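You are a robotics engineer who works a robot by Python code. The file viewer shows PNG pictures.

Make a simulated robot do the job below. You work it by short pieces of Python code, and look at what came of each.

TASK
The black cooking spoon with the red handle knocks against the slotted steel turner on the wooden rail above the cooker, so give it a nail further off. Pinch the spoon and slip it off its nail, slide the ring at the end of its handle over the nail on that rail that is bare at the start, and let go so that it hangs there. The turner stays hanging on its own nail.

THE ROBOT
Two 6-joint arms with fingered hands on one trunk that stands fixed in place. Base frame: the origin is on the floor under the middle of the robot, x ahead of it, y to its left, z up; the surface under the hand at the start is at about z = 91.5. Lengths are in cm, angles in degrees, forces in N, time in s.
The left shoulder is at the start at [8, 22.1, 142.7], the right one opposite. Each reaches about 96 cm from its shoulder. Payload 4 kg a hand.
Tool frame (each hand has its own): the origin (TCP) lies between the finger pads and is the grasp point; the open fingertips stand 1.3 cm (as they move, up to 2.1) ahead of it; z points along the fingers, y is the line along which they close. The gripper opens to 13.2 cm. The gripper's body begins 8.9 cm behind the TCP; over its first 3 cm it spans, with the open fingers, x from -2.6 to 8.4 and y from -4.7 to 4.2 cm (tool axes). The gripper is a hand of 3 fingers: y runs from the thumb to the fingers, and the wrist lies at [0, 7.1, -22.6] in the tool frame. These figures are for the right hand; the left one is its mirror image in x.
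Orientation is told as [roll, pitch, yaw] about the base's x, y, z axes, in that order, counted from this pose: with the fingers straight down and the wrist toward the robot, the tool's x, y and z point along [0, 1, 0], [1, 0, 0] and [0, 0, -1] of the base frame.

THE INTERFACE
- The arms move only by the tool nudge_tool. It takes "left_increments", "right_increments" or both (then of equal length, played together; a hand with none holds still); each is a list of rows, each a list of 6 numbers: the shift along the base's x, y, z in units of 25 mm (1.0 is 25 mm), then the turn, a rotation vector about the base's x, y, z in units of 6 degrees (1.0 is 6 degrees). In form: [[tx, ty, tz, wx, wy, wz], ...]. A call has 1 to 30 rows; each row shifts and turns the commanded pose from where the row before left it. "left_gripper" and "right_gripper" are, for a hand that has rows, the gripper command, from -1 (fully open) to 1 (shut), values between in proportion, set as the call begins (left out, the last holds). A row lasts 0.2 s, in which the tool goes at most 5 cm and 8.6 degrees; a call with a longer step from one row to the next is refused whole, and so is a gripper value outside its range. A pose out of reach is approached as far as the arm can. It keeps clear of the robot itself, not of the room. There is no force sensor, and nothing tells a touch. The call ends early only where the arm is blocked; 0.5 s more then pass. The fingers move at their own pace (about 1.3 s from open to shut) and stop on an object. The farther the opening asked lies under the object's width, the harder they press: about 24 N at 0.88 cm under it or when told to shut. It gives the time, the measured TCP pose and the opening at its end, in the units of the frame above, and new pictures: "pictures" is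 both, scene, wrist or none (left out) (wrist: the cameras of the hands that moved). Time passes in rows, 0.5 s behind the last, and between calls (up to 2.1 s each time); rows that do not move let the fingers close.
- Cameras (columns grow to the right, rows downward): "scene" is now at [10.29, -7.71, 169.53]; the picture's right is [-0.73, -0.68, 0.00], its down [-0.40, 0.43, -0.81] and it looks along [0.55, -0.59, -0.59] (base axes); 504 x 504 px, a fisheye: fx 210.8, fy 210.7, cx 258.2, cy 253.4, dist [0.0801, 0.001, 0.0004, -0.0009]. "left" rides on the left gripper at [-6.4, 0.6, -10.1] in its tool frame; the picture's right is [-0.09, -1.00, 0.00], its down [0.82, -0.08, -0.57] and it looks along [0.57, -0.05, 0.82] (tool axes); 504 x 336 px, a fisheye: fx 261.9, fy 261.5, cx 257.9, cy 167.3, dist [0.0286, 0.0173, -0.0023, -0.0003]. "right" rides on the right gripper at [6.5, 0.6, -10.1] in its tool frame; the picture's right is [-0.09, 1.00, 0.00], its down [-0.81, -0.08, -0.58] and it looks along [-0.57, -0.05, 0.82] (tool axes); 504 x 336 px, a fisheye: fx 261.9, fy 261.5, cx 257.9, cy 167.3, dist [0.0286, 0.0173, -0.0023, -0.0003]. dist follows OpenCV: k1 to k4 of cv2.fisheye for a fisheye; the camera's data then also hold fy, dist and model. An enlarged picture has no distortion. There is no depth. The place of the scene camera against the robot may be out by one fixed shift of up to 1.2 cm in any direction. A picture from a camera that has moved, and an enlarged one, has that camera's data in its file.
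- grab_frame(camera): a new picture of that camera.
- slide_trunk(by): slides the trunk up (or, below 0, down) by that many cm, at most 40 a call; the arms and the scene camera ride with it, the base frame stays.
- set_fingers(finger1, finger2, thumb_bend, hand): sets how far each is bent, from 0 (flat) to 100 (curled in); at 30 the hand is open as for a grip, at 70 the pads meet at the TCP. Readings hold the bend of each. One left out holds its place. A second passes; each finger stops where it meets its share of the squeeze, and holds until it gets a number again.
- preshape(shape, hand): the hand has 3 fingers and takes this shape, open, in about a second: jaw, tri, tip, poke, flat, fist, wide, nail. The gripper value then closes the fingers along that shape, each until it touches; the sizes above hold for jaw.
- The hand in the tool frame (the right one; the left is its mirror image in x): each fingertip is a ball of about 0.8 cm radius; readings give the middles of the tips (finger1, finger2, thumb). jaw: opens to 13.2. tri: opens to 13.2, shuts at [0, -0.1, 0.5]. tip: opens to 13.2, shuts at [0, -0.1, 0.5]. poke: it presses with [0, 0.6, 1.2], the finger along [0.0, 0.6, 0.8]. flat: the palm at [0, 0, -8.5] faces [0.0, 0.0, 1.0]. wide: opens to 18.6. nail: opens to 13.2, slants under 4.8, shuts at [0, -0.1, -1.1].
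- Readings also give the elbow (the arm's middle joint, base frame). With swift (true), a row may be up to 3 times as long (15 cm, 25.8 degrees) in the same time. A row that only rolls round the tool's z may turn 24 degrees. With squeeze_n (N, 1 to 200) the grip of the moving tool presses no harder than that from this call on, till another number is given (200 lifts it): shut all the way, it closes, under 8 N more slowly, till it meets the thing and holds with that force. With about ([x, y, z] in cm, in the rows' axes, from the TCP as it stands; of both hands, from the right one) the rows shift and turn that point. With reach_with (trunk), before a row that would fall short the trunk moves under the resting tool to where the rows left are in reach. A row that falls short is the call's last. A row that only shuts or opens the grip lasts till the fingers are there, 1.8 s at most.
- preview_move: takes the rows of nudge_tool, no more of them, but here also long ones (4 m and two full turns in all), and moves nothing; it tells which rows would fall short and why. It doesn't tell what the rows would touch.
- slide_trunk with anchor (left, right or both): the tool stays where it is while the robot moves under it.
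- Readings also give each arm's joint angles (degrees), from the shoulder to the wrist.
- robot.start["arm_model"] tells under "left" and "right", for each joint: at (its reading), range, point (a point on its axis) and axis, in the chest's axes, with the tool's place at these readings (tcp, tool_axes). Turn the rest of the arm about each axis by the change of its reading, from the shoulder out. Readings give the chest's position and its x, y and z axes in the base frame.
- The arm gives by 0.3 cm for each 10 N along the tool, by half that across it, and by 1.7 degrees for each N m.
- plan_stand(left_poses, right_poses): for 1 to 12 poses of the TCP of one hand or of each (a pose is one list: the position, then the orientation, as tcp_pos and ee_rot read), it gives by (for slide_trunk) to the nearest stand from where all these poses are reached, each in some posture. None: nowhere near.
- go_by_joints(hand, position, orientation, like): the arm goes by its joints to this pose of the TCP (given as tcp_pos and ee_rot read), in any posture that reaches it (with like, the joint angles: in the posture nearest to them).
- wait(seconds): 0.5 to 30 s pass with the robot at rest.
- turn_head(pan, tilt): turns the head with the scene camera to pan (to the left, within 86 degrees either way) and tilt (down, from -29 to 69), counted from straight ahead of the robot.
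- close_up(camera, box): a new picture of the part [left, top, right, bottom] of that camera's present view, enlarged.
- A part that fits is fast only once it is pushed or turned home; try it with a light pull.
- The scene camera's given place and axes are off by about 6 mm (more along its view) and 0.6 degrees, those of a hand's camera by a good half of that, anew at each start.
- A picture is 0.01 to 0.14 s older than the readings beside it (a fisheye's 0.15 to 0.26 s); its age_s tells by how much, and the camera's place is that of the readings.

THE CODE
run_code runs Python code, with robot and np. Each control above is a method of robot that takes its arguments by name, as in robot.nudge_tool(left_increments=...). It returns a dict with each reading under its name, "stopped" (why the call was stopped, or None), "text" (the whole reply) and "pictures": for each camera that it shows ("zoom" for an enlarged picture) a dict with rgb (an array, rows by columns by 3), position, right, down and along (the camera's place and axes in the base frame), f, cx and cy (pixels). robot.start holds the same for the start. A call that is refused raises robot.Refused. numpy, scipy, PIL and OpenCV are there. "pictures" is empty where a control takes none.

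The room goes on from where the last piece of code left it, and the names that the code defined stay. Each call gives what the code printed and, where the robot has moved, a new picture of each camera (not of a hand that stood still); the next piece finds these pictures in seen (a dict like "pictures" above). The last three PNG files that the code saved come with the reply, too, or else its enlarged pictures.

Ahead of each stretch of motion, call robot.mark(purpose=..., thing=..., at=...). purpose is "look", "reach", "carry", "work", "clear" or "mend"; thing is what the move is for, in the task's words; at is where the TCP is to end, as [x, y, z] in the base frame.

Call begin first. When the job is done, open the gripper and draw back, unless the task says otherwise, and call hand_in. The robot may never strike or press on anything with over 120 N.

Request:
begin()

```text
The code runs in /workdir/runs/start0.
t: 0.0
left_tcp_pos: [68.85, 44.21, 89.77]
left_ee_rot: [10.7, -26.6, -2.6]
left_finger_gap: 13.16
left_shape: jaw
left_bend: [30.0, 30.0, 30.0]
left_fingertips: [[-1.2, 7.39, 0.53], [1.26, 7.41, 0.55], [-0.04, -7.59, 0.42]]
left_joint angles: [17.8, 36.4, 0.0, 56.5, -12.6, -102.7, -16.2]
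left_elbow: [32.13, 29.86, 114.94]
right_tcp_pos: [9.59, -88.3, 148.32]
right_ee_rot: [-0.1, 0.0, 0.1]
right_finger_gap: 13.19
right_shape: jaw
right_bend: [30.0, 30.0, 30.0]
right_fingertips: [[1.22, 7.39, 0.45], [-1.21, 7.34, 0.51], [-0.04, -7.49, 0.38]]
right_joint angles: [82.9, 108.9, 0.0, 8.8, -44.7, -115.1, -103.6]
right_elbow: [12.72, -56.11, 158.3]
trunk travel left (down, up): [-67.9, 16.1]
chest position: [0.44, -0.16, 142.72]
chest axes: [[1.0, 0.0002, -0.0021], [-0.0002, 1.0, 0.0015], [0.0021, -0.0015, 1.0]]
head pan, tilt: [-47.1, 36.1]
at 0 s; pictures: scene, right, left
```

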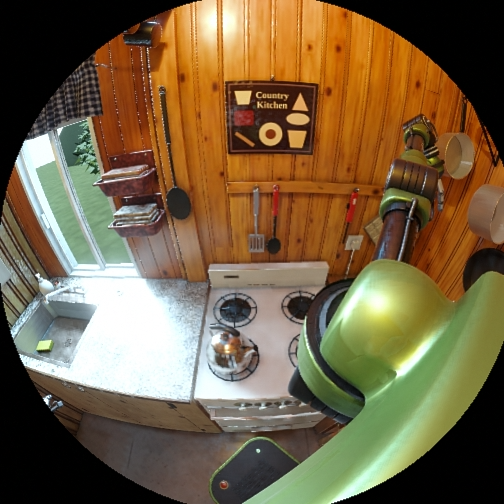

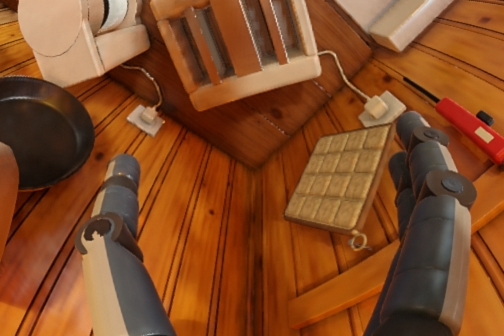

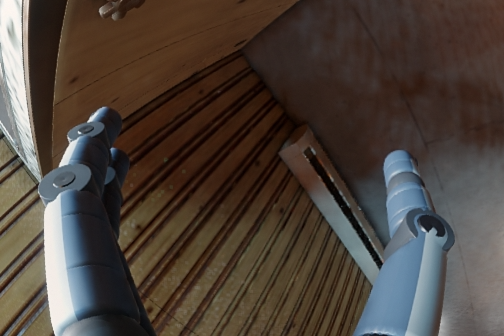

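```python
import json
from PIL import Image
print(robot.start.keys())
print(robot.start["arm_model"])
for k,v in robot.start["pictures"].items():
    print(k,{a:b for a,b in v.items() if a!='rgb'})
z1=robot.close_up(camera="scene",box=[215,150,395,290])
z2=robot.close_up(camera="scene",box=[235,175,315,260])
z3=robot.close_up(camera="scene",box=[300,160,384,244])
for z in (z1,z2,z3):
    print({a:b for a,b in z['pictures']['zoom'].items() if a!='rgb'}, z['pictures']['zoom']['rgb'].shape)
```

```text
dict_keys(['stopped', 'text', 't', 'left_tcp_pos', 'left_ee_rot', 'left_finger_gap', 'left_shape', 'left_bend', 'left_fingertips', 'left_joint angles', 'left_elbow', 'right_tcp_pos', 'right_ee_rot', 'right_finger_gap', 'right_shape', 'right_bend', 'right_fingertips', 'right_joint angles', 'right_elbow', 'trunk travel left (down, up)', 'chest position', 'chest axes', 'head pan, tilt', 'pictures', 'arm_model'])
{'left': {'at': [17.82, 36.43, 0.0, 56.53, -12.6, -102.69, -16.16], 'range': [[-107.0, 107.0], [-66.0, 124.0], [0.0, 0.0], [2.0, 147.0], [-164.0, 164.0], [-115.0, 115.0], [-172.0, 172.0]], 'point': [[7.67, 22.31, 10.36], [7.69, 22.3, 0.0], [14.07, 24.33, -9.04], [31.86, 30.0, -27.88], [42.46, 33.4, -31.09], [64.57, 40.51, -29.85], [62.99, 41.55, -36.59]], 'axis': [[-0.0021, 0.0015, 1.0], [0.306, -0.952, 0.0021], [0.0, 0.0, 0.0], [0.306, -0.952, 0.0021], [-0.9506, -0.3057, -0.0532], [0.3098, -0.926, -0.2158], [0.2252, -0.149, 0.9628]], 'slides': [False, False, False, False, False, False, False], 'tcp': [68.5, 44.45, -52.83], 'tool_axes': [[-0.0405, 0.9859, 0.1621], [0.8905, -0.038, 0.4534], [0.4532, 0.1627, -0.8764]]}, 'right': {'at': [82.86, 108.92, 0.0, 8.77, -44.74, -115.08, -103.59], 'range': [[-107.0, 107.0], [-66.0, 124.0], [0.0, 0.0], [2.0, 147.0], [-164.0, 164.0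], [-115.0, 115.0], [-172.0, 172.0]], 'point': [[7.67, -21.85, 10.42], [7.69, -21.87, 0.06], [9.01, -32.42, 3.73], [11.92, -55.82, 15.87], [13.34, -67.18, 17.62], [15.87, -87.6, 28.47], [11.39, -87.63, 23.09]], 'axis': [[0.0021, -0.0015, -1.0], [-0.9922, -0.1243, -0.0019], [0.0, 0.0, 0.0], [-0.9922, -0.1243, -0.0019], [0.1091, -0.8778, 0.4664], [-0.7468, 0.2372, 0.6212], [-0.6404, -0.0047, -0.7681]], 'slides': [False, False, False, False, False, False, False], 'tcp': [8.87, -87.73, 5.88], 'tool_axes': [[-0.0012, 1.0, -0.0052], [1.0, 0.0012, 0.0031], [0.0032, -0.0052, -1.0]]}}
scene {'position': array([ 10.29,  -7.71, 169.53]), 'right': array([-7.322e-01, -6.811e-01,  6.000e-04]), 'down': array([-0.4034,  0.433 , -0.8061]), 'along': array([ 0.5488, -0.5905, -0.5917]), 'f': 210.8, 'cx': 258.2, 'cy': 253.4, 'fy': 210.7, 'dist': array([ 0.0801,  0.001 ,  0.0004, -0.0009]), 'model': 'fisheye', 'age_s': 0.227}
right {'position': array([ 10.17, -81.6 , 158.33]), 'right': array([ 9.957e-01, -9.190e-02, -5.000e-04]), 'down': array([-0.0747, -0.8128,  0.5777]), 'along': array([-0.0535, -0.5752, -0.8163]), 'f': 261.9, 'cx': 257.9, 'cy': 167.3, 'fy': 261.5, 'dist': array([ 0.0286,  0.0173, -0.0023, -0.0003]), 'model': 'fisheye', 'age_s': 0.202}
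left {'position': array([65.05, 36.12, 97.57]), 'right': array([-0.8848, -0.0514, -0.4631]), 'down': array([-0.3585,  0.7099,  0.6063]), 'along': array([ 0.2976,  0.7024, -0.6465]), 'f': 261.9, 'cx': 257.9, 'cy': 167.3, 'fy': 261.5, 'dist': array([ 0.0286,  0.0173, -0.0023, -0.0003]), 'model': 'fisheye', 'age_s': 0.201}
{'position': array([ 10.29,  -7.71, 169.53]), 'right': array([-7.322e-01, -6.811e-01,  6.000e-04]), 'down': array([-0.4034,  0.433 , -0.8061]), 'along': array([ 0.5488, -0.5905, -0.5917]), 'f': 502.3, 'cx': 110.6, 'cy': 351.2, 'age_s': 0.227} (504, 504, 3)
{'position': array([ 10.29,  -7.71, 169.53]), 'right': array([-7.322e-01, -6.811e-01,  6.000e-04]), 'down': array([-0.4034,  0.433 , -0.8061]), 'along': array([ 0.5488, -0.5905, -0.5917]), 'f': 1184.5, 'cx': 150.9, 'cy': 465.7, 'age_s': 0.227} (504, 504, 3)
{'position': array([ 10.29,  -7.71, 169.53]), 'right': array([-7.322e-01, -6.811e-01,  6.000e-04]), 'down': array([-0.4034,  0.433 , -0.8061]), 'along': array([ 0.5488, -0.5905, -0.5917]), 'f': 1017.2, 'cx': -204.0, 'cy': 537.7, 'age_s': 0.227} (504, 504, 3)
at 0 s; pictures: 002_zoom.png, 003_zoom.png, 004_zoom.png
```

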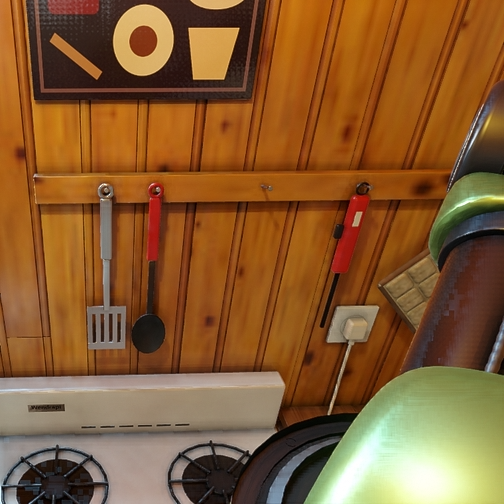

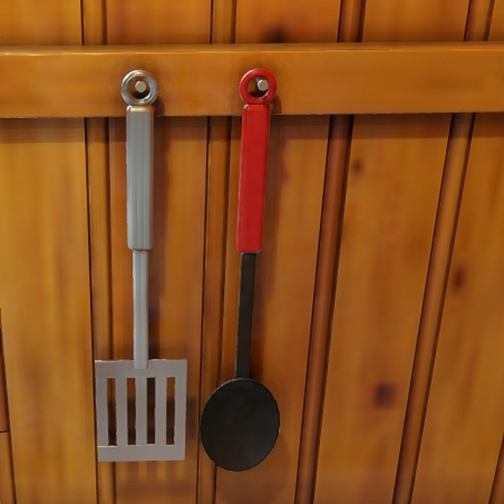

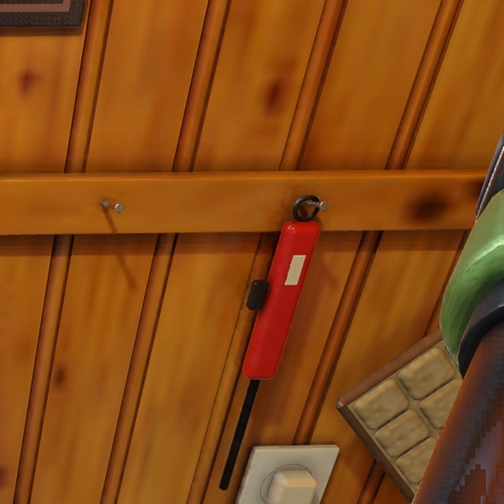

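```python
Z={}
def zoom(name,cam,box):
    z=robot.close_up(camera=cam,box=box)['pictures']['zoom']
    Z[name]=z
    print(name,{a:b for a,b in z.items() if a!='rgb'}, z['rgb'].shape)
    return z
Z['a']=z1['pictures']['zoom'];Z['b']=z2['pictures']['zoom'];Z['c']=z3['pictures']['zoom']
zoom('ring','scene',[245,178,287,220])
zoom('nail','scene',[300,172,342,214])
zoom('r1','right',[280,30,504,336])
```

```text
ring {'position': array([ 10.29,  -7.71, 169.53]), 'right': array([-7.322e-01, -6.811e-01,  6.000e-04]), 'down': array([-0.4034,  0.433 , -0.8061]), 'along': array([ 0.5488, -0.5905, -0.5917]), 'f': 1880.2, 'cx': 179.7, 'cy': 751.6, 'age_s': 0.227} (504, 504, 3)
nail {'position': array([ 10.29,  -7.71, 169.53]), 'right': array([-7.322e-01, -6.811e-01,  6.000e-04]), 'down': array([-0.4034,  0.433 , -0.8061]), 'along': array([ 0.5488, -0.5905, -0.5917]), 'f': 1880.2, 'cx': -343.4, 'cy': 825.3, 'age_s': 0.227} (504, 504, 3)
r1 {'position': array([ 10.17, -81.6 , 158.33]), 'right': array([ 9.957e-01, -9.190e-02, -5.000e-04]), 'down': array([-0.0747, -0.8128,  0.5777]), 'along': array([-0.0535, -0.5752, -0.8163]), 'f': 268.8, 'cx': 31.8, 'cy': 217.4, 'age_s': 0.202} (504, 504, 3)
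at 0 s; pictures: 005_zoom.png, 006_zoom.png, 007_zoom.png
```

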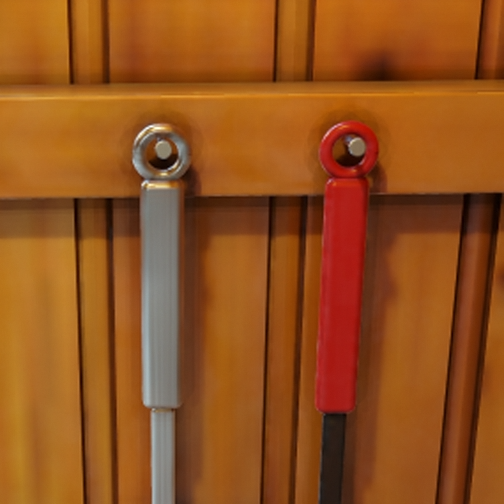

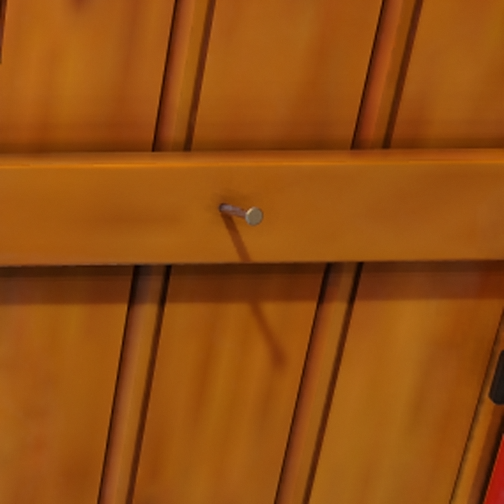

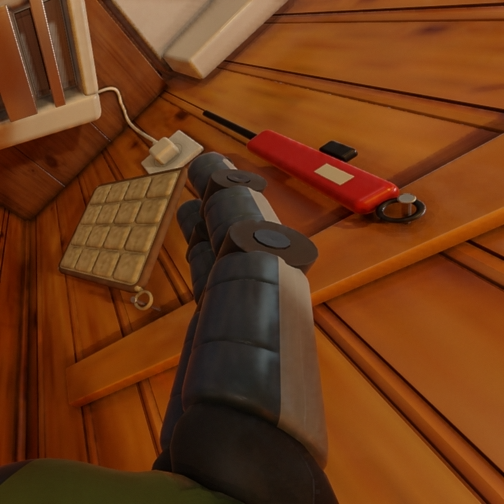

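```python
zoom('l1','scene',[335,178,377,220])
zoom('r2','right',[440,120,504,200])
def ray(p,u,v):
    if p.get('model')=='fisheye':
        x=(u-p['cx'])/p['f']; y=(v-p['cy'])/p['fy']
        rd=np.hypot(x,y); th=rd; k=p['dist']
        for i in range(30):
            th=rd/(1+k[0]*th**2+k[1]*th**4+k[2]*th**6+k[3]*th**8)
        s=np.sin(th)/max(rd,1e-9)
        d=np.array([x*s,y*s,np.cos(th)])
    else:
        d=np.array([(u-p['cx'])/p['f'],(v-p['cy'])/p['f'],1.0])
    w=d[0]*np.array(p['right'])+d[1]*np.array(p['down'])+d[2]*np.array(p['along'])
    return np.array(p['position'],float), w/np.linalg.norm(w)
def proj(p,X):
    d=np.array(X,float)-np.array(p['position'])
    c=np.array([d@p['right'],d@p['down'],d@p['along']])
    if p.get('model')=='fisheye':
        r=np.hypot(c[0],c[1]); th=np.arctan2(r,c[2]);k=p['dist']
        rd=th*(1+k[0]*th**2+k[1]*th**4+k[2]*th**6+k[3]*th**8)
        return np.array([p['cx']+p['f']*rd*c[0]/r,p['cy']+p['fy']*rd*c[1]/r])
    return np.array([p['cx']+p['f']*c[0]/c[2],p['cy']+p['f']*c[1]/c[2]])
def tri(*rays):
    A=np.zeros((3,3));b=np.zeros(3)
    for o,d in rays:
        M=np.eye(3)-np.outer(d,d);A+=M;b+=M@o
    X=np.linalg.solve(A,b)
    return X,[round(float(np.linalg.norm(np.cross(X-o,d))),2) for o,d in rays]
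np.set_printoptions(precision=2,suppress=True)
print('nailhead',tri(ray(Z['c'],322,205),ray(Z['r1'],407,198)))
print('tip',tri(ray(Z['c'],224,488),ray(Z['r1'],204,113)))
print('label',tri(ray(Z['c'],295,270),ray(Z['r1'],333,174)))
print('plug',tri(ray(Z['a'],355,329),ray(Z['r1'],163,149)))
```

```text
l1 {'position': array([ 10.29,  -7.71, 169.53]), 'right': array([-7.322e-01, -6.811e-01,  6.000e-04]), 'down': array([-0.4034,  0.433 , -0.8061]), 'along': array([ 0.5488, -0.5905, -0.5917]), 'f': 1880.2, 'cx': -703.6, 'cy': 787.1, 'age_s': 0.227} (504, 504, 3)
r2 {'position': array([ 10.17, -81.6 , 158.33]), 'right': array([ 9.957e-01, -9.190e-02, -5.000e-04]), 'down': array([-0.0747, -0.8128,  0.5777]), 'along': array([-0.0535, -0.5752, -0.8163]), 'f': 1038.4, 'cx': -846.7, 'cy': 292.6, 'age_s': 0.202} (504, 504, 3)
nailhead (array([ 33.91, -92.97, 143.49]), [0.3, 0.3])
tip (array([ 35.32, -94.58, 116.03]), [0.19, 0.19])
label (array([ 34.75, -94.07, 137.8 ]), [0.23, 0.23])
plug (array([  30.83, -100.35,  114.72]), [0.2, 0.2])
at 0 s; pictures: 008_zoom.png, 009_zoom.png
```

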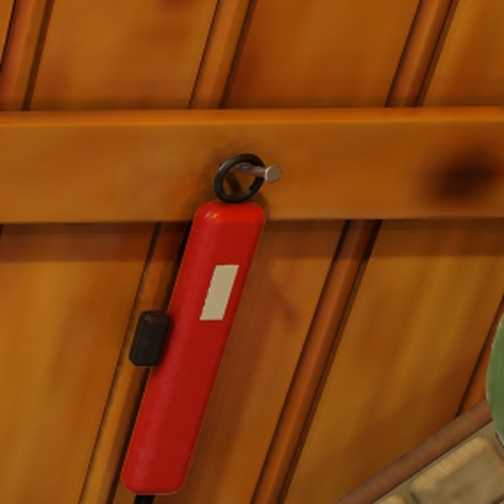

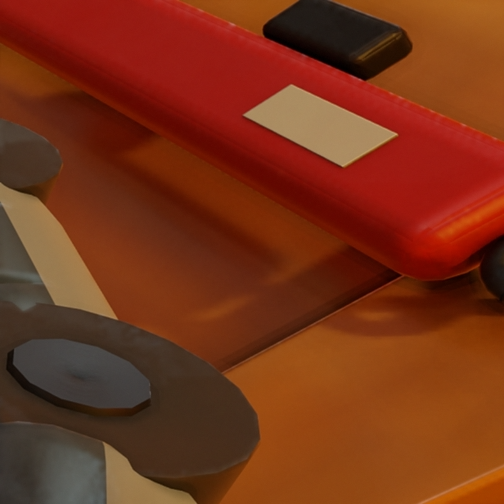

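```python
def atz(r,z):
    o,d=r; return o+d*(z-o[2])/d[2]
H,e=tri(ray(Z['l1'],272.5,173.5),ray(Z['r1'],407,198));print(H,e)
for zz in (143.0,143.5,144):
  print(zz,'turner',atz(ray(Z['ring'],163.5,150),zz),'spoon',atz(ray(Z['ring'],357,147.5),zz),'bare',atz(ray(Z['nail'],254,215.5),zz),'lighter',atz(ray(Z['l1'],272.5,173.5),zz))
# rail lower edge
pts=[atz(ray(Z['ring'],5,198),140),atz(ray(Z['ring'],500,192),140),atz(ray(Z['nail'],5,266),140),atz(ray(Z['nail'],500,260),140),atz(ray(Z['l1'],5,224),140),atz(ray(Z['l1'],480,218),140)]
pts=np.array(pts);print(pts)
d=pts[0]-pts[-1];print(np.degrees(np.arctan2(d[1],d[0])))
# right cam rail edges
for a,b in [((70,403),(504,229)),((67,367),(504,157))]:
    p=atz(ray(Z['r1'],*a),145);q=atz(ray(Z['r1'],*b),145);d=q-p;print(p,q,np.degrees(np.arctan2(d[1],d[0])))
zoom('r3','right',[260,200,504,336])
Image.fromarray(robot.start['pictures']['scene']['rgb']).resize((1260,1260),Image.LANCZOS).save('s0.png')
Image.fromarray(Z['r3']['rgb']).save('r3.png')
```

```text
[ 33.75 -92.9  143.53] [0.25, 0.25]
143.0 turner [ 64.67 -65.19 143.  ] spoon [ 58.89 -71.02 143.  ] bare [ 46.22 -83.85 143.  ] lighter [ 34.56 -95.42 143.  ]
143.5 turner [ 63.65 -64.11 143.5 ] spoon [ 57.97 -69.83 143.5 ] bare [ 45.54 -82.42 143.5 ] lighter [ 34.1  -93.76 143.5 ]
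144 turner [ 62.62 -63.02 144.  ] spoon [ 57.06 -68.64 144.  ] bare [ 44.86 -80.98 144.  ] lighter [ 33.64 -92.11 144.  ]
[[  71.58  -62.26  140.  ]
 [  55.98  -77.86  140.  ]
 [  55.04  -78.68  140.  ]
 [  39.19  -94.52  140.  ]
 [  43.5   -90.12  140.  ]
 [  28.14 -105.51  140.  ]]
44.873489666412205
[  11.33 -118.3   145.  ] [ 38.65 -94.58 145.  ] 40.970060866550504
[  11.12 -109.6   145.  ] [ 34.27 -89.4  145.  ] 41.11147219757752
r3 {'position': array([ 10.17, -81.6 , 158.33]), 'right': array([ 1.  , -0.09, -0.  ]), 'down': array([-0.07, -0.81,  0.58]), 'along': array([-0.05, -0.58, -0.82]), 'f': 326.5, 'cx': -2.9, 'cy': 57.4, 'age_s': 0.202} (504, 504, 3)
at 0 s; pictures: s0.png, r3.png
```

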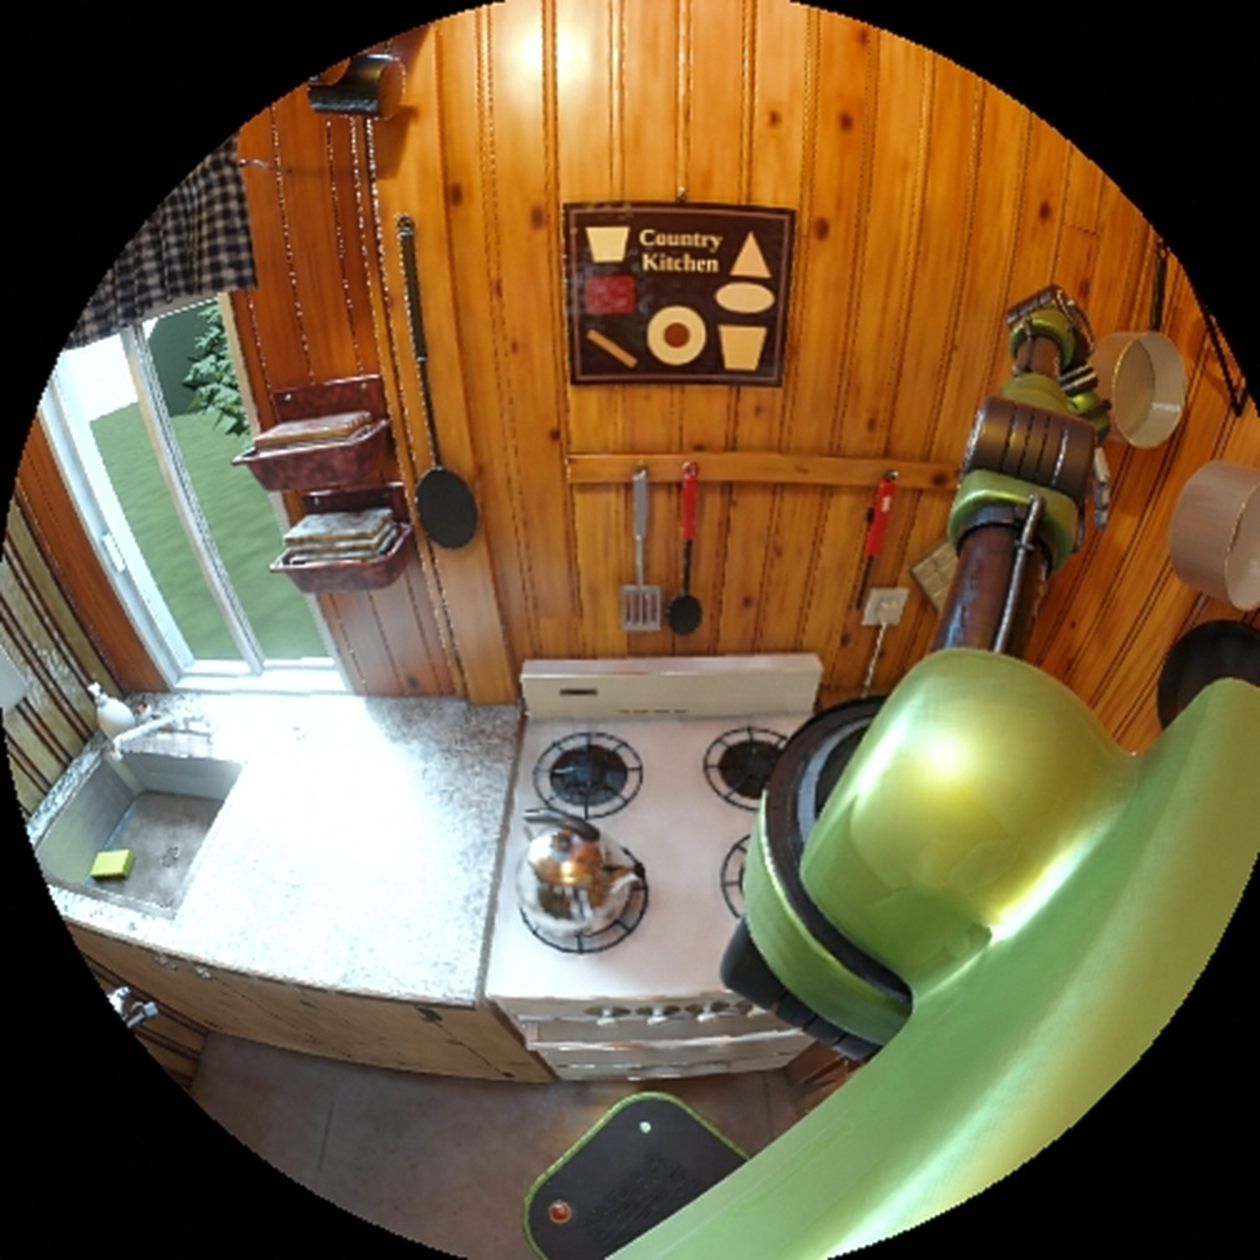

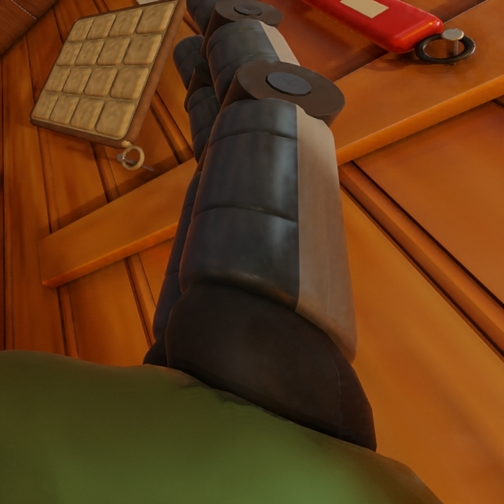

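```python
from scipy.spatial.transform import Rotation as Rot, Slerp
from scipy.optimize import least_squares
AM=robot.start['arm_model']['right']
CH=np.array(robot.start['chest position']);CA=np.array(robot.start['chest axes']).T
q0=np.array(AM['at'])
def fk(q,full=False):
    R=np.eye(3);t=np.zeros(3);pts=[]
    for i in range(7):
        a=np.array(AM['axis'][i]);p=np.array(AM['point'][i])
        pts.append(CH+CA@(R@p+t))
        if np.linalg.norm(a)<.5: continue
        Ri=Rot.from_rotvec(a/np.linalg.norm(a)*np.radians(q[i]-q0[i])).as_matrix()
        t=t+R@(p-Ri@p);R=R@Ri
    P=CH+CA@(R@np.array(AM['tcp'])+t)
    RR=Rot.from_matrix(CA@R@np.array(AM['tool_axes']).T).as_matrix()
    return (P,RR,pts) if full else (P,RR)
R0=np.array([[0,1,0],[1,0,0],[0,0,-1]],float).T
def rpy2R(e): return Rot.from_euler('xyz',e,degrees=True).as_matrix()@R0
def R2rpy(R): return Rot.from_matrix(R@R0.T).as_euler('xyz',degrees=True)
print(fk(q0))
print(rpy2R(robot.start['left_ee_rot']).T)
lo=np.array([r[0] for r in AM['range']]);hi=np.array([r[1] for r in AM['range']])
idx=[0,1,3,4,5,6]
def ik(P,R,qi):
    def f(x):
        q=np.zeros(7);q[idx]=x;p,r=fk(q)
        return np.r_[p-P,20*Rot.from_matrix(r@R.T).as_rotvec()]
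    s=least_squares(f,np.clip(np.array(qi)[idx],lo[idx]+1e-3,hi[idx]-1e-3),bounds=(lo[idx],hi[idx]))
    q=np.zeros(7);q[idx]=s.x;return q,np.linalg.norm(s.fun)
ang=np.radians(43);U=np.array([np.cos(ang),np.sin(ang),0]);N=np.array([np.sin(ang),-np.cos(ang),0]);UP=np.array([0,0,1.])
def W(u,n,z): return u*U+n*N+z*UP
def toW(P): return np.array([P@U,P@N,P[2]])
def Rg(pitch=0,yaw=0):
    R=np.array([UP,-U,N]).T
    return Rot.from_rotvec(UP*np.radians(yaw)).as_matrix()@Rot.from_rotvec(U*np.radians(pitch)).as_matrix()@R
print(Rg(10).T)
print(toW(H),toW(np.array([58.3,-70.2,143.3])),toW(np.array([45.5,-82.4,143.5])),toW(np.array([63.65,-64.11,143.5])))
rng=np.random.default_rng(0)
for P in [W(-5.2,80,137),W(-5.2,93.5,137),W(-23,93.5,137)]:
    sols=[]
    for k in range(25):
        q,e=ik(P,Rg(),rng.uniform(lo,hi+1e-6))
        if e<.05 and not any(np.abs(q-s).max()<2 for s in sols): sols.append(q)
    for s in sols: print(P,s,'elbow',fk(s,True)[2][3])
S=robot.start['pictures']['scene']
print('kettle base',atz(ray(S,233,358),92),'handle',[atz(ray(S,226,329),z) for z in (108,112,116)])
```

```text
(array([  9.34, -87.9 , 148.45]), array([[-0.,  1.,  0.],
       [ 1.,  0., -0.],
       [-0.,  0., -1.]]))
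[[-0.04  0.99  0.17]
 [ 0.89 -0.04  0.45]
 [ 0.45  0.17 -0.88]]
[[ 0.12 -0.13  0.98]
 [-0.73 -0.68 -0.  ]
 [ 0.67 -0.72 -0.17]]
[-38.68  90.96 143.53] [ -5.24  91.1  143.3 ] [-22.92  91.29 143.5 ] [  2.83  90.3  143.5 ]
[ 50.76 -62.05 137.  ] [ 52.14  19.82   0.   131.72  48.8  -70.36  68.99] elbow [ 18.14 -34.88 108.74]
[ 50.76 -62.05 137.  ] [  52.13   19.81    0.    131.7  -131.2    70.35 -111.03] elbow [ 18.14 -34.88 108.74]
[ 59.96 -71.93 137.  ] [ 50.74  33.87   0.   105.06  51.75 -61.66  58.94] elbow [ 23.37 -40.64 113.71]
[ 59.96 -71.93 137.  ] [  50.73   33.86    0.    105.05 -128.25   61.65 -121.08] elbow [ 23.37 -40.64 113.71]
[ 46.95 -84.07 137.  ] [ 70.11  38.73   0.    95.52  70.49 -71.08  47.54] elbow [ 17.14 -46.87 115.85]
[ 46.95 -84.07 137.  ] [  70.1    38.72    0.     95.52 -109.51   71.08 -132.48] elbow [ 17.14 -46.86 115.85]
kettle base [ 42.81 -28.45  92.  ] handle [array([ 45.76, -29.81, 108.  ]), array([ 43.45, -28.38, 112.  ]), array([ 41.15, -26.94, 116.  ])]
at 0 s; pictures: none, as the robot has not moved
```

```python
def cur(r):
    return np.array(r['right_tcp_pos'],float), rpy2R(r['right_ee_rot'])
def rows_from(poses,P,R):
    rows=[]
    for p,r in poses:
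        rows.append(list(map(float,np.r_[(p-P)/2.5,np.degrees(Rot.from_matrix(r@R.T).as_rotvec())/6])));P,R=p,r
    return rows
def ease(n):
    t=np.arange(1,n+1)/n
    # trapezoid-like
    tt=np.linspace(0,1,1001);v=np.minimum(1,np.minimum(tt,1-tt)/0.2);s=np.cumsum(v);s/=s[-1]
    return np.interp(t,tt,s)
def line(P,R,P1,R1,n):
    sl=Slerp([0,1],Rot.from_matrix([R,R1]))
    return [(P+(P1-P)*s,sl(min(s,1)).as_matrix()) for s in ease(n)]
Ps,Rs=cur(robot.start)
A=W(-19,78,138);RA=Rg()
qA,e=ik(A,RA,[52,20,0,132,49,-70,69]);print(qA,e)
print('joint interp')
for s in np.linspace(0,1,11):
    p,r,pts=fk(q0+(qA-q0)*s,True);print(round(s,1),toW(p),'wrist',toW(pts[5]),'elb',toW(pts[3]),'z',toW(r[:,2]))
print('line')
q=q0.copy()
L=line(Ps,Rs,A,RA,26)
for p,r in L:
    q,e=ik(p,r,q);pts=fk(q,True)[2];print(toW(p),q,round(e,2),toW(pts[5]))
print(robot.preview_move(right_increments=rows_from(L,Ps,Rs))['text'])
```

```text
[ 73.75  23.1    0.   128.48  69.28 -79.16  63.58] 4.796598736642529e-13
joint interp
0.0 [-53.11  70.65 148.45] wrist [-47.89  75.39 171.03] elb [-29.12  49.42 158.48] z [-0.  0. -1.]
0.1 [-53.57  78.92 144.78] wrist [-47.7   76.96 167.61] elb [-29.8   51.34 153.2 ] z [-0.05  0.31 -0.95]
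0.2 [-52.77  86.05 142.53] wrist [-46.96  77.77 163.91] elb [-29.98  52.63 147.68] z [-0.07  0.58 -0.81]
0.3 [-50.92  91.42 141.44] wrist [-45.68  77.79 160.04] elb [-29.65  53.22 142.04] z [-0.09  0.79 -0.61]
0.4 [-48.25  94.7  141.09] wrist [-43.91  76.98 156.13] elb [-28.87  53.1  136.43] z [-0.11  0.91 -0.39]
0.5 [-44.97  95.85 141.01] wrist [-41.69  75.33 152.29] elb [-27.66  52.26 130.95] z [-0.13  0.97 -0.19]
0.6 [-41.15  95.07 140.82] wrist [-39.08  72.85 148.64] elb [-26.08  50.69 125.74] z [-0.16  0.99 -0.04]
0.7 [-36.78  92.68 140.31] wrist [-36.14  69.57 145.29] elb [-24.19  48.42 120.91] z [-0.19  0.98  0.05]
0.8 [-31.71  88.98 139.52] wrist [-32.95  65.53 142.34] elb [-22.04  45.49 116.57] z [-0.18  0.98  0.07]
0.9 [-25.79  84.11 138.65] wrist [-29.57  60.79 139.89] elb [-19.71  41.97 112.82] z [-0.13  0.99  0.05]
1.0 [-19.  78. 138.] wrist [-26.08  55.44 138.01] elb [-17.26  37.92 109.73] z [-0.  1.  0.]
line
[-53.04  71.15 148.27] [  82.7   108.84    0.      8.56  -44.21 -115.   -102.67] 0.29 [-47.79  75.57 170.82]
[-52.57  71.25 148.13] [  82.84  110.39    0.      5.35  -42.33 -115.   -100.12] 0.43 [-47.87  75.4  170.8 ]
[-51.77  71.41 147.89] [  83.12  111.98    0.      2.    -39.35 -115.    -96.9 ] 0.75 [-48.05  75.09 170.73]
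[-50.66  71.63 147.55] [  83.64  111.8     0.      2.    -35.65 -115.    -94.96] 2.02 [-48.59  74.81 170.52]
[-49.23  71.92 147.12] [  84.35  111.45    0.      2.    -30.57 -115.    -92.1 ] 3.78 [-49.35  74.45 170.12]
[-47.59  72.25 146.63] [  85.21  110.87    0.      2.    -24.26 -115.    -88.31] 5.72 [-50.3   74.06 169.44]
[-45.95  72.58 146.13] [  86.07  110.06    0.      2.    -17.4  -115.    -83.91] 7.52 [-51.32  73.72 168.5 ]
[-44.3   72.91 145.63] [  86.88  109.01    0.      2.    -10.04 -115.    -78.9 ] 9.16 [-52.35  73.47 167.27]
[-42.66  73.24 145.14] [  87.59  107.72    0.      2.     -2.24 -115.    -73.29] 10.61 [-53.33  73.34 165.74]
[-41.02  73.57 144.64] [  88.11  106.22    0.      2.      5.88 -115.    -67.1 ] 11.87 [-54.18  73.37 163.94]
[-39.37  73.9  144.15] [  88.38  104.56    0.      2.     14.16 -115.    -60.41] 12.93 [-54.81  73.6  161.94]
[-37.73  74.23 143.65] [  88.37  102.82    0.      2.     22.41 -115.    -53.35] 13.81 [-55.16  74.02 159.84]
[-36.08  74.56 143.15] [  88.09  101.09    0.      2.     30.47 -115.    -46.04] 14.53 [-55.22  74.61 157.73]
[-34.44  74.89 142.66] [  87.57   99.45    0.      2.     38.18 -115.    -38.7 ] 15.14 [-55.    75.34 155.7 ]
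[-32.79  75.23 142.16] [  86.87   97.91    0.      2.     45.41 -115.    -31.54] 15.68 [-54.55  76.14 153.81]
[-31.15  75.56 141.67] [  86.08   96.49    0.      2.     52.11 -115.    -24.83] 16.21 [-53.95  76.96 152.04]
[-29.5   75.89 141.17] [  85.24   95.12    0.      2.     58.26 -115.    -18.84] 16.79 [-53.26  77.77 150.33]
[-27.86  76.22 140.67] [  84.41   93.72    0.      2.     63.91 -115.    -13.83] 17.46 [-52.54  78.53 148.59]
[-26.21  76.55 140.18] [  83.6    92.19    0.      2.     69.18 -115.    -10.02] 18.26 [-51.81  79.25 146.68]
[-24.57  76.88 139.68] [  82.81   90.41    0.      2.     74.25 -115.     -7.59] 19.19 [-51.06  79.91 144.45]
[-22.93  77.21 139.19] [  82.     88.23    0.      2.     79.32 -115.     -6.81] 20.25 [-50.24  80.5  141.72]
[-21.51  77.49 138.76] [  81.23   85.86    0.      2.     83.98 -115.     -7.74] 21.24 [-49.39  80.97 138.75]
[-20.41  77.72 138.43] [  80.52   83.6     0.      2.     87.95 -115.     -9.73] 22.05 [-48.53  81.28 135.91]
[-19.62  77.87 138.19] [  79.9    81.69    0.      2.     91.08 -115.    -11.96] 22.63 [-47.74  81.49 133.55]
[-19.15  77.97 138.05] [  79.46   80.43    0.      2.     93.1  -115.    -13.65] 22.98 [-47.16  81.59 131.97]
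[-19.  78. 138.] [  79.3    79.99    0.      2.     93.8  -115.    -14.27] 23.09 [-46.95  81.63 131.43]
right hand would fall short: row 3, 4, 5, 6, 7, 8, 9, 10, 11, 12, 13, 14, 15, 16, 17, 18, 19, 20, 21, 22, 23, 24, 25 (row 3: joint 3, 5 at its end (1 is at the shoulder); short by 0.8 cm and 4.0 degrees; another posture of the arm reaches the last pose; with reach_with the robot looks for a place from which the rows are in reach)
right fingertips at the last pose, as now bent (base frame): [[34.0, -75.1, 139.2], [34.0, -75.1, 136.8], [44.8, -64.8, 138.0]]
at 0 s; pictures: scene
```

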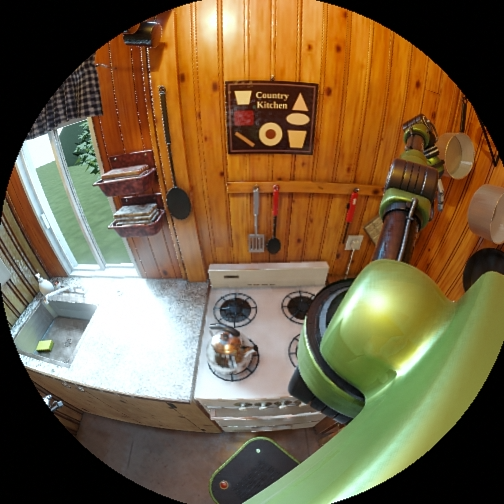

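```python
A=W(-18,79,138);qA,e=ik(A,RA,qA)
def qpath(c,s):
    q=q0+(qA-q0)*s
    q=q.copy();q[idx]+=s*(1-s)*(c[:6]+c[6:12]*(2*s-1));return q
ss=np.linspace(0,1,21)
def cost(c):
    Q=np.array([qpath(c,s) for s in ss]);F=[fk(q) for q in Q]
    P=np.array([f[0] for f in F]);Pw=np.array([toW(p) for p in P])
    dr=np.array([np.degrees(Rot.from_matrix(F[i+1][1]@F[i][1].T).as_rotvec()) for i in range(len(F)-1)])
    return np.r_[np.diff(P,axis=0).ravel(),0.25*dr.ravel(),0.15*np.diff(Q,axis=0).ravel(),3*np.maximum(0,Pw[:,1]-79),
        3*np.maximum(0,lo[idx]+np.minimum(4,30*ss)[:,None]-Q[:,idx]).ravel(),3*np.maximum(0,Q[:,idx]-hi[idx]+4).ravel()]
c=least_squares(cost,np.zeros(12)).x;print(c)
dP=Ps-fk(q0)[0];dR=Rot.from_matrix(Rs@fk(q0)[1].T).as_rotvec()
L=[]
for s in ease(26):
    q=qpath(c,s);p,r,pts=fk(q,True)
    p=p+dP*(1-s);r=Rot.from_rotvec(dR*(1-s)).as_matrix()@r;L.append((p,r))
    print(toW(p),q,'wr',toW(pts[5]),'el',toW(pts[3]),'fing',toW(p+r@np.array([0,8.2,1])),'th',toW(p+r@np.array([0,-8.2,1])))
rows=rows_from(L,Ps,Rs)
print(np.max(np.linalg.norm(np.array(rows)[:,:3],axis=1))*2.5,np.max(np.linalg.norm(np.array(rows)[:,3:],axis=1))*6)
print(robot.preview_move(right_increments=rows)['text'])
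```

```text
[  85.31  -23.42   37.04  162.73  -57.33 -134.45   -7.54  -39.68   35.71
   -2.5   -63.     71.1 ]
[-53.34  71.27 148.12] [  83.25  108.59    0.      9.34  -43.43 -114.88 -103.76] wr [-48.28  75.16 170.96] el [-29.36  49.35 158.28] fing [-47.27  76.82 147.29] th [-59.38  65.76 146.96]
[-53.7   71.74 147.58] [  84.35  107.59    0.     11.05  -39.6  -114.33 -104.19] wr [-49.37  74.47 170.76] el [-30.05  49.17 157.68] fing [-47.48  77.17 147.21] th [-59.82  66.43 145.95]
[-54.22  72.54 146.8 ] [  86.1   105.86    0.     13.93  -33.39 -113.51 -104.6 ] wr [-51.07  73.35 170.34] el [-31.16  48.85 156.63] fing [-47.81  77.74 147.18] th [-60.41  67.61 144.44]
[-54.79  73.68 145.92] [  88.35  103.28    0.     18.07  -25.02 -112.58 -104.58] wr [-53.2   71.81 169.6 ] el [-32.6   48.41 155.04] fing [-48.23  78.52 147.3 ] th [-60.99  69.32 142.64]
[-55.25  75.1  145.14] [  90.92   99.73    0.     23.56  -14.79 -111.71 -103.58] wr [-55.53  69.92 168.42] el [-34.26  47.83 152.81] fing [-48.66  79.41 147.65] th [-61.32  71.51 140.83]
[-55.4   76.56 144.61] [  93.43   95.36    0.     30.06   -3.77 -111.07 -101.16] wr [-57.64  67.88 166.75] el [-35.86  47.16 150.01] fing [-48.95  80.21 148.27] th [-61.17  73.87 139.34]
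[-55.12  77.74 144.35] [  95.48   90.71    0.     36.74    6.52 -110.76  -97.45] wr [-59.16  66.02 164.78] el [-37.1   46.49 146.99] fing [-48.99  80.74 149.  ] th [-60.45  75.93 138.3 ]
[-54.43  78.6  144.23] [  97.08   85.86    0.     43.53   16.03 -110.68  -92.54] wr [-60.08  64.35 162.59] el [-37.96  45.84 143.81] fing [-48.75  80.96 149.75] th [-59.2   77.59 137.57]
[-53.33  79.13 144.15] [  98.24   80.85    0.     50.39   24.78 -110.76  -86.55] wr [-60.41  62.89 160.21] el [-38.4   45.22 140.52] fing [-48.25  80.92 150.41] th [-57.43  78.83 136.99]
[-51.87  79.38 144.02] [  98.96   75.74    0.     57.27   32.76 -110.9   -79.55] wr [-60.16  61.65 157.73] el [-38.42  44.64 137.17] fing [-47.52  80.67 150.92] th [-55.19  79.67 136.46]
[-50.09  79.42 143.77] [  99.26   70.58    0.     64.12   39.98 -111.04  -71.65] wr [-59.36  60.61 155.2 ] el [-38.03  44.09 133.84] fing [-46.6   80.31 151.21] th [-52.52  80.17 135.92]
[-48.03  79.31 143.39] [  99.14   65.42    0.     70.89   46.44 -111.07  -62.94] wr [-58.05  59.76 152.7 ] el [-37.23  43.57 130.59] fing [-45.52  79.93 151.23] th [-49.5   80.38 135.33]
[-45.75  79.13 142.85] [  98.62   60.32    0.     77.54   52.14 -110.92  -53.51] wr [-56.27  59.07 150.28] el [-36.08  43.06 127.46] fing [-44.31  79.6  150.97] th [-46.18  80.39 134.7 ]
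[-43.29  78.95 142.18] [  97.7    55.32    0.     84.01   57.1  -110.51  -43.46] wr [-54.07  58.51 147.99] el [-34.6   42.57 124.52] fing [-43.    79.39 150.42] th [-42.64  80.26 134.05]
[-40.7   78.79 141.4 ] [  96.4    50.49    0.     90.27   61.3  -109.75  -32.89] wr [-51.52  58.07 145.9 ] el [-32.87  42.07 121.8 ] fing [-41.6   79.32 149.6 ] th [-38.94  80.05 133.43]
[-38.03  78.68 140.56] [  94.73   45.87    0.     96.26   64.76 -108.55  -21.89] wr [-48.68  57.7  144.02] el [-30.94  41.55 119.35] fing [-40.14  79.37 148.52] th [-35.15  79.81 132.9 ]
[-35.3   78.61 139.7 ] [  92.69   41.53    0.    101.93   67.47 -106.83  -10.55] wr [-45.63  57.38 142.4 ] el [-28.89  41.02 117.18] fing [-38.61  79.51 147.21] th [-31.34  79.58 132.51]
[-32.55  78.59 138.87] [  90.29   37.5     0.    107.24   69.45 -104.52    1.03] wr [-42.44  57.1  141.03] el [-26.78  40.47 115.29] fing [-37.02  79.69 145.73] th [-27.56  79.39 132.34]
[-29.8   78.59 138.14] [  87.56   33.84    0.    112.15   70.69 -101.51   12.75] wr [-39.17  56.86 139.93] el [-24.69  39.93 113.7 ] fing [-35.35  79.85 144.13] th [-23.86  79.27 132.44]
[-27.08  78.61 137.57] [ 84.49  30.61   0.   116.59  71.2  -97.74  24.53] wr [-35.88  56.65 139.09] el [-22.67  39.41 112.39] fing [-33.58  79.95 142.49] th [-20.3   79.24 132.89]
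[-24.39  78.66 137.24] [ 81.11  27.87   0.   120.51  70.98 -93.13  36.21] wr [-32.63  56.48 138.5 ] el [-20.78  38.96 111.36] fing [-31.68  79.98 140.89] th [-16.93  79.32 133.76]
[-22.07  78.74 137.22] [ 77.93  25.93   0.   123.47  70.21 -88.39  46.23] wr [-29.86  56.4  138.18] el [-19.24  38.66 110.67] fing [-29.87  79.98 139.64] th [-14.18  79.49 134.9 ]
[-20.28  78.83 137.42] [ 75.3   24.71   0.   125.47  69.24 -84.19  53.91] wr [-27.75  56.38 138.04] el [-18.13  38.5  110.25] fing [-28.34  79.97 138.8 ] th [-12.17  79.68 136.08]
[-19.01  78.92 137.69] [ 73.34  24.01   0.   126.72  68.35 -80.9   59.31] wr [-26.25  56.4  138.  ] el [-17.37  38.44 110.02] fing [-27.18  79.98 138.31] th [-10.82  79.85 137.09]
[-18.25  78.98 137.92] [ 72.14  23.65   0.   127.4   67.73 -78.81  62.5 ] wr [-25.37  56.43 138.01] el [-16.93  38.43 109.91] fing [-26.45  79.99 138.07] th [-10.05  79.96 137.77]
[-18.  79. 138.] [ 71.74  23.55   0.   127.61  67.52 -78.11  63.54] wr [-25.08  56.44 138.01] el [-16.79  38.43 109.87] fing [-26.2  80.  138. ] th [ -9.8  80.  138. ]
2.8703441676569934 10.561777939408124
every row is in reach
right fingertips at the last pose, as now bent (base frame): [[35.4, -75.2, 139.2], [35.4, -75.1, 136.8], [46.2, -64.9, 138.0]]
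at 0 s; pictures: scene
```

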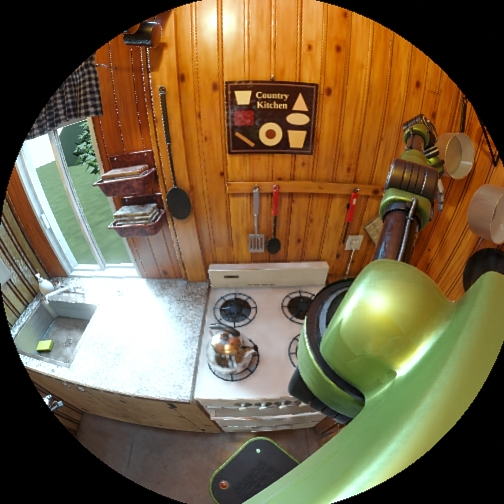

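```python
def qpath(c,s):
    q=(q0+(qA-q0)*s).copy();w=2*s-1;q[idx]+=s*(1-s)*(c[:6]+c[6:12]*w+c[12:18]*w*w);return q
def cost(c):
    Q=np.array([qpath(c,s) for s in ss]);F=[fk(q,True) for q in Q]
    P=np.array([f[0] for f in F]);Pw=np.array([toW(p) for p in P]);Ww=np.array([toW(f[2][5]) for f in F])
    dr=np.array([np.degrees(Rot.from_matrix(F[i+1][1]@F[i][1].T).as_rotvec()) for i in range(len(F)-1)])
    return np.r_[np.diff(P,axis=0).ravel(),0.35*dr.ravel(),0.15*np.diff(Q,axis=0).ravel(),3*np.maximum(0,Pw[:,1]-79),2*np.maximum(0,-48.5-Ww[:,0]),2*np.maximum(0,-53-Pw[:,0]),
        3*np.maximum(0,lo[idx]+np.minimum(4,30*ss)[:,None]-Q[:,idx]).ravel(),3*np.maximum(0,Q[:,idx]-hi[idx]+4).ravel()]
c=least_squares(cost,np.zeros(18)).x;print(c)
sf=np.linspace(0,1,201);F=[fk(qpath(c,s)) for s in sf]
seg=[max(np.linalg.norm(F[i+1][0]-F[i][0])/4,np.degrees(Rot.from_matrix(F[i+1][1]@F[i][1].T).magnitude())/8.0,np.abs(qpath(c,sf[i+1])-qpath(c,sf[i])).max()/11) for i in range(200)]
cum=np.r_[0,np.cumsum(seg)];print(cum[-1])
L=[]
for e_ in ease(28):
    s=np.interp(e_*cum[-1],cum,sf)
    q=qpath(c,s);p,r,pts=fk(q,True)
    p=p+dP*(1-s);r=Rot.from_rotvec(dR*(1-s)).as_matrix()@r;L.append((p,r))
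    print(toW(p),q,'wr',toW(pts[5]),'el',toW(pts[3]),'fing',toW(p+r@np.array([0,8.2,1])),'th',toW(p+r@np.array([0,-8.2,1])))
rows=rows_from(L,Ps,Rs)
print(np.max(np.linalg.norm(np.array(rows)[:,:3],axis=1))*2.5,np.max(np.linalg.norm(np.array(rows)[:,3:],axis=1))*6)
print(robot.preview_move(right_increments=rows)['text'])
```

```text
[  65.32  -69.32  133.44   80.47  -56.58 -111.93   13.32   14.78  -79.68
   47.43  -56.16  135.01  -46.64    2.     34.63  -17.3     5.99  -59.88]
26.776473836021545
[-53.24  71.43 148.31] [  82.84  108.37    0.      9.98  -44.31 -114.94 -104.04] wr [-47.88  75.4  171.06] el [-29.2   49.54 158.15] fing [-47.17  76.95 147.36] th [-59.31  65.92 147.25]
[-53.32  72.29 148.24] [  82.82  106.72    0.     13.54  -43.02 -114.54 -105.3 ] wr [-47.85  75.41 171.12] el [-29.44  49.9  157.15] fing [-47.08  77.64 147.47] th [-59.57  67.03 147.01]
[-53.45  73.62 148.06] [  82.87  103.92    0.     19.44  -40.71 -113.91 -107.11] wr [-47.81  75.26 171.08] el [-29.85  50.42 155.44] fing [-46.94  78.68 147.56] th [-59.96  68.76 146.57]
[-53.59  75.26 147.65] [  83.12   99.85    0.     27.69  -37.14 -113.11 -108.99] wr [-47.81  74.76 170.73] el [-30.46  50.98 152.89] fing [-46.76  79.9  147.51] th [-60.41  70.96 145.83]
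[-53.68  76.98 146.85] [  83.8    94.34    0.     38.29  -31.84 -112.24 -110.1 ] wr [-47.9   73.58 169.73] el [-31.29  51.38 149.35] fing [-46.54  81.12 147.16] th [-60.78  73.4  144.63]
[-53.56  78.49 145.52] [  85.14   87.28    0.     50.87  -24.31 -111.46 -109.04] wr [-48.15  71.44 167.69] el [-32.31  51.27 144.74] fing [-46.19  82.11 146.43] th [-60.84  75.7  142.79]
[-53.03  79.35 143.98] [  86.94   80.11    0.     62.52  -15.79 -111.03 -105.01] wr [-48.46  68.72 164.92] el [-33.2   50.49 140.03] fing [-45.61  82.57 145.66] th [-60.29  77.24 140.65]
[-52.07  79.66 142.58] [  88.81   73.55    0.     72.22   -7.21 -110.9   -98.58] wr [-48.67  65.95 161.91] el [-33.76  49.27 135.76] fing [-44.79  82.57 145.18] th [-59.1   78.1  138.53]
[-50.78  79.61 141.47] [  90.5    67.77    0.     80.06    0.99 -110.95  -90.61] wr [-48.69  63.43 158.99] el [-33.94  47.89 132.06] fing [-43.84  82.25 145.09] th [-57.38  78.51 136.62]
[-49.27  79.37 140.65] [  91.87   62.69    0.     86.4     8.66 -111.05  -81.75] wr [-48.49  61.27 156.3 ] el [-33.8   46.52 128.9 ] fing [-42.87  81.72 145.32] th [-55.25  78.7  134.99]
[-47.64  79.05 140.07] [  92.86   58.2     0.     91.64   15.8  -111.12  -72.38] wr [-48.06  59.51 153.87] el [-33.37  45.25 126.2 ] fing [-41.98  81.11 145.73] th [-52.83  78.78 133.65]
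[-45.92  78.72 139.67] [  93.47   54.19    0.     96.05   22.45 -111.08  -62.71] wr [-47.41  58.1  151.68] el [-32.72  44.14 123.87] fing [-41.2   80.47 146.21] th [-50.17  78.83 132.58]
[-44.15  78.44 139.36] [  93.67   50.55    0.     99.87   28.65 -110.9   -52.85] wr [-46.56  57.04 149.71] el [-31.88  43.19 121.84] fing [-40.52  79.88 146.64] th [-47.31  78.9  131.74]
[-42.32  78.23 139.12] [  93.48   47.23    0.    103.23   34.43 -110.52  -42.85] wr [-45.51  56.29 147.95] el [-30.89  42.4  120.06] fing [-39.91  79.4  146.93] th [-44.27  79.   131.13]
[-40.39  78.12 138.89] [  92.87   44.18    0.    106.26   39.82 -109.88  -32.77] wr [-44.26  55.8  146.37] el [-29.78  41.76 118.48] fing [-39.29  79.06 147.02] th [-41.07  79.14 130.72]
[-38.35  78.11 138.66] [  91.87   41.35    0.    109.04   44.81 -108.94  -22.65] wr [-42.8   55.56 144.96] el [-28.55  41.25 117.09] fing [-38.61  78.88 146.88] th [-37.72  79.31 130.51]
[-36.17  78.2  138.43] [  90.46   38.73    0.    111.62   49.38 -107.65  -12.52] wr [-41.14  55.52 143.71] el [-27.24  40.85 115.86] fing [-37.8   78.87 146.5 ] th [-34.23  79.5  130.5 ]
[-33.83  78.36 138.19] [  88.67   36.3     0.    114.06   53.51 -105.93   -2.43] wr [-39.29  55.64 142.61] el [-25.86  40.53 114.76] fing [-36.79  79.   145.88] th [-30.63  79.69 130.7 ]
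[-31.36  78.56 137.97] [  86.55   34.04    0.    116.38   57.15 -103.73    7.55] wr [-37.28  55.85 141.66] el [-24.43  40.28 113.79] fing [-35.55  79.24 145.06] th [-26.98  79.86 131.1 ]
[-28.8   78.77 137.8 ] [  84.15   31.96    0.    118.58   60.27 -101.01   17.36] wr [-35.15  56.1  140.84] el [-23.    40.05 112.93] fing [-34.1   79.54 144.08] th [-23.34  79.99 131.72]
[-26.22  78.95 137.68] [ 81.58  30.03   0.   120.67  62.84 -97.73  26.95] wr [-32.95  56.33 140.14] el [-21.58  39.82 112.17] fing [-32.49  79.83 142.99] th [-19.84  80.06 132.56]
[-23.74  79.06 137.64] [ 78.94  28.26   0.   122.63  64.83 -93.87  36.24] wr [-30.78  56.51 139.54] el [-20.23  39.57 111.5 ] fing [-30.79  80.05 141.82] th [-16.6   80.07 133.61]
[-21.56  79.1  137.68] [ 76.47  26.69   0.   124.36  66.22 -89.61  44.91] wr [-28.79  56.59 139.03] el [-19.02  39.28 110.94] fing [-29.19  80.16 140.66] th [-13.87  80.04 134.8 ]
[-20.    79.09 137.76] [ 74.56  25.49   0.   125.67  66.97 -85.72  51.84] wr [-27.28  56.58 138.65] el [-18.12  39.01 110.52] fing [-27.96  80.17 139.7 ] th [-12.01  80.01 135.9 ]
[-18.99  79.06 137.86] [ 73.23  24.61   0.   126.58  67.33 -82.48  57.06] wr [-26.24  56.54 138.37] el [-17.49  38.77 110.22] fing [-27.11  80.12 138.95] th [-10.85  79.99 136.8 ]
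[-18.4   79.03 137.93] [ 72.36  24.01   0.   127.17  67.47 -80.07  60.7 ] wr [-25.56  56.49 138.17] el [-17.09  38.59 110.02] fing [-26.58  80.06 138.42] th [-10.2   79.99 137.47]
[-18.09  79.01 137.98] [ 71.89  23.66   0.   127.51  67.51 -78.6   62.84] wr [-25.19  56.45 138.05] el [-16.86  38.47 109.91] fing [-26.29  80.02 138.1 ] th [ -9.89  80.   137.87]
[-18.  79. 138.] [ 71.74  23.55   0.   127.61  67.52 -78.11  63.54] wr [-25.08  56.44 138.01] el [-16.79  38.43 109.87] fing [-26.2  80.  138. ] th [ -9.8  80.  138. ]
2.588208349522099 9.560541474657985
every row is in reach
right fingertips at the last pose, as now bent (base frame): [[35.4, -75.1, 139.2], [35.4, -75.1, 136.8], [46.2, -64.9, 138.0]]
at 0 s; pictures: scene
```

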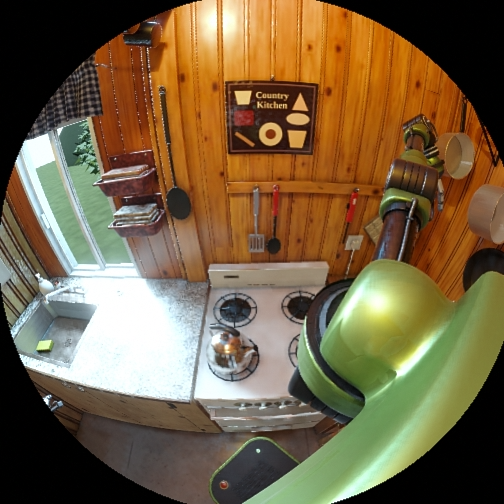

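```python
def ease(n,a=0.2):
    t=np.arange(1,n+1)/n
    tt=np.linspace(0,1,1001);v=np.minimum(1,np.minimum(tt,1-tt)/a);s=np.cumsum(v);s/=s[-1]
    return np.interp(t,tt,s)
L=[]
for e_ in ease(30,0.14):
    s=np.interp(e_*cum[-1],cum,sf)
    p,r=fk(qpath(c,s))
    L.append((p+dP*(1-s),Rot.from_rotvec(dR*(1-s)).as_matrix()@r))
rows=rows_from(L,Ps,Rs)
mx=np.max(np.linalg.norm(np.array(rows)[:,3:],axis=1))*6;print(mx)
assert mx<8.55
robot.mark(purpose="reach",thing="black cooking spoon with the red handle",at=list(map(float,A)))
r=robot.nudge_tool(right_increments=rows,right_gripper=0.25)
print(r['text'])
CP,CR=L[-1]
def show(r):
    p,R=cur(r);print('W',toW(p),'rot err',np.degrees(Rot.from_matrix(R@CR.T).as_rotvec()),'cmdW',toW(CP),'gap',r['right_finger_gap'],r['right_fingertips'],r['stopped'])
show(r)
```

```text
8.300967860518051
t: 7.2
left_tcp_pos: [68.95, 44.17, 89.61]
left_ee_rot: [10.7, -26.5, -2.6]
left_finger_gap: 13.16
left_shape: jaw
left_bend: [30.0, 30.0, 30.0]
left_fingertips: [[-1.2, 7.39, 0.53], [1.26, 7.41, 0.55], [-0.04, -7.59, 0.42]]
left_joint angles: [17.7, 36.4, 0.0, 56.5, -12.7, -102.7, -16.1]
left_elbow: [32.13, 29.86, 114.94]
right_tcp_pos: [40.33, -69.73, 138.1]
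right_ee_rot: [90.0, 0.1, -137.1]
right_finger_gap: 4.85
right_shape: jaw
right_bend: [55.0, 55.0, 55.0]
right_fingertips: [[1.18, 3.27, 0.44], [-1.19, 3.26, 0.58], [0.03, -3.33, 0.41]]
right_joint angles: [72.1, 23.3, 0.0, 128.7, 67.5, -78.4, 64.4]
right_elbow: [13.77, -39.65, 109.76]
right joints allow a turn about the tool's z of: [80.0, -80.0]
trunk travel left (down, up): [-67.9, 16.1]
chest position: [0.32, -0.05, 142.69]
chest axes: [[1.0, 0.0, -0.0024], [0.0, 1.0, 0.0006], [0.0024, -0.0006, 1.0]]
head pan, tilt: [-47.1, 36.1]
W [-18.06  78.5  138.1 ] rot err [ 0.07 -0.07 -0.1 ] cmdW [-18.  79. 138.] gap 4.85 [[1.18, 3.27, 0.44], [-1.19, 3.26, 0.58], [0.03, -3.33, 0.41]] None
at 7 s; pictures: scene, right
```

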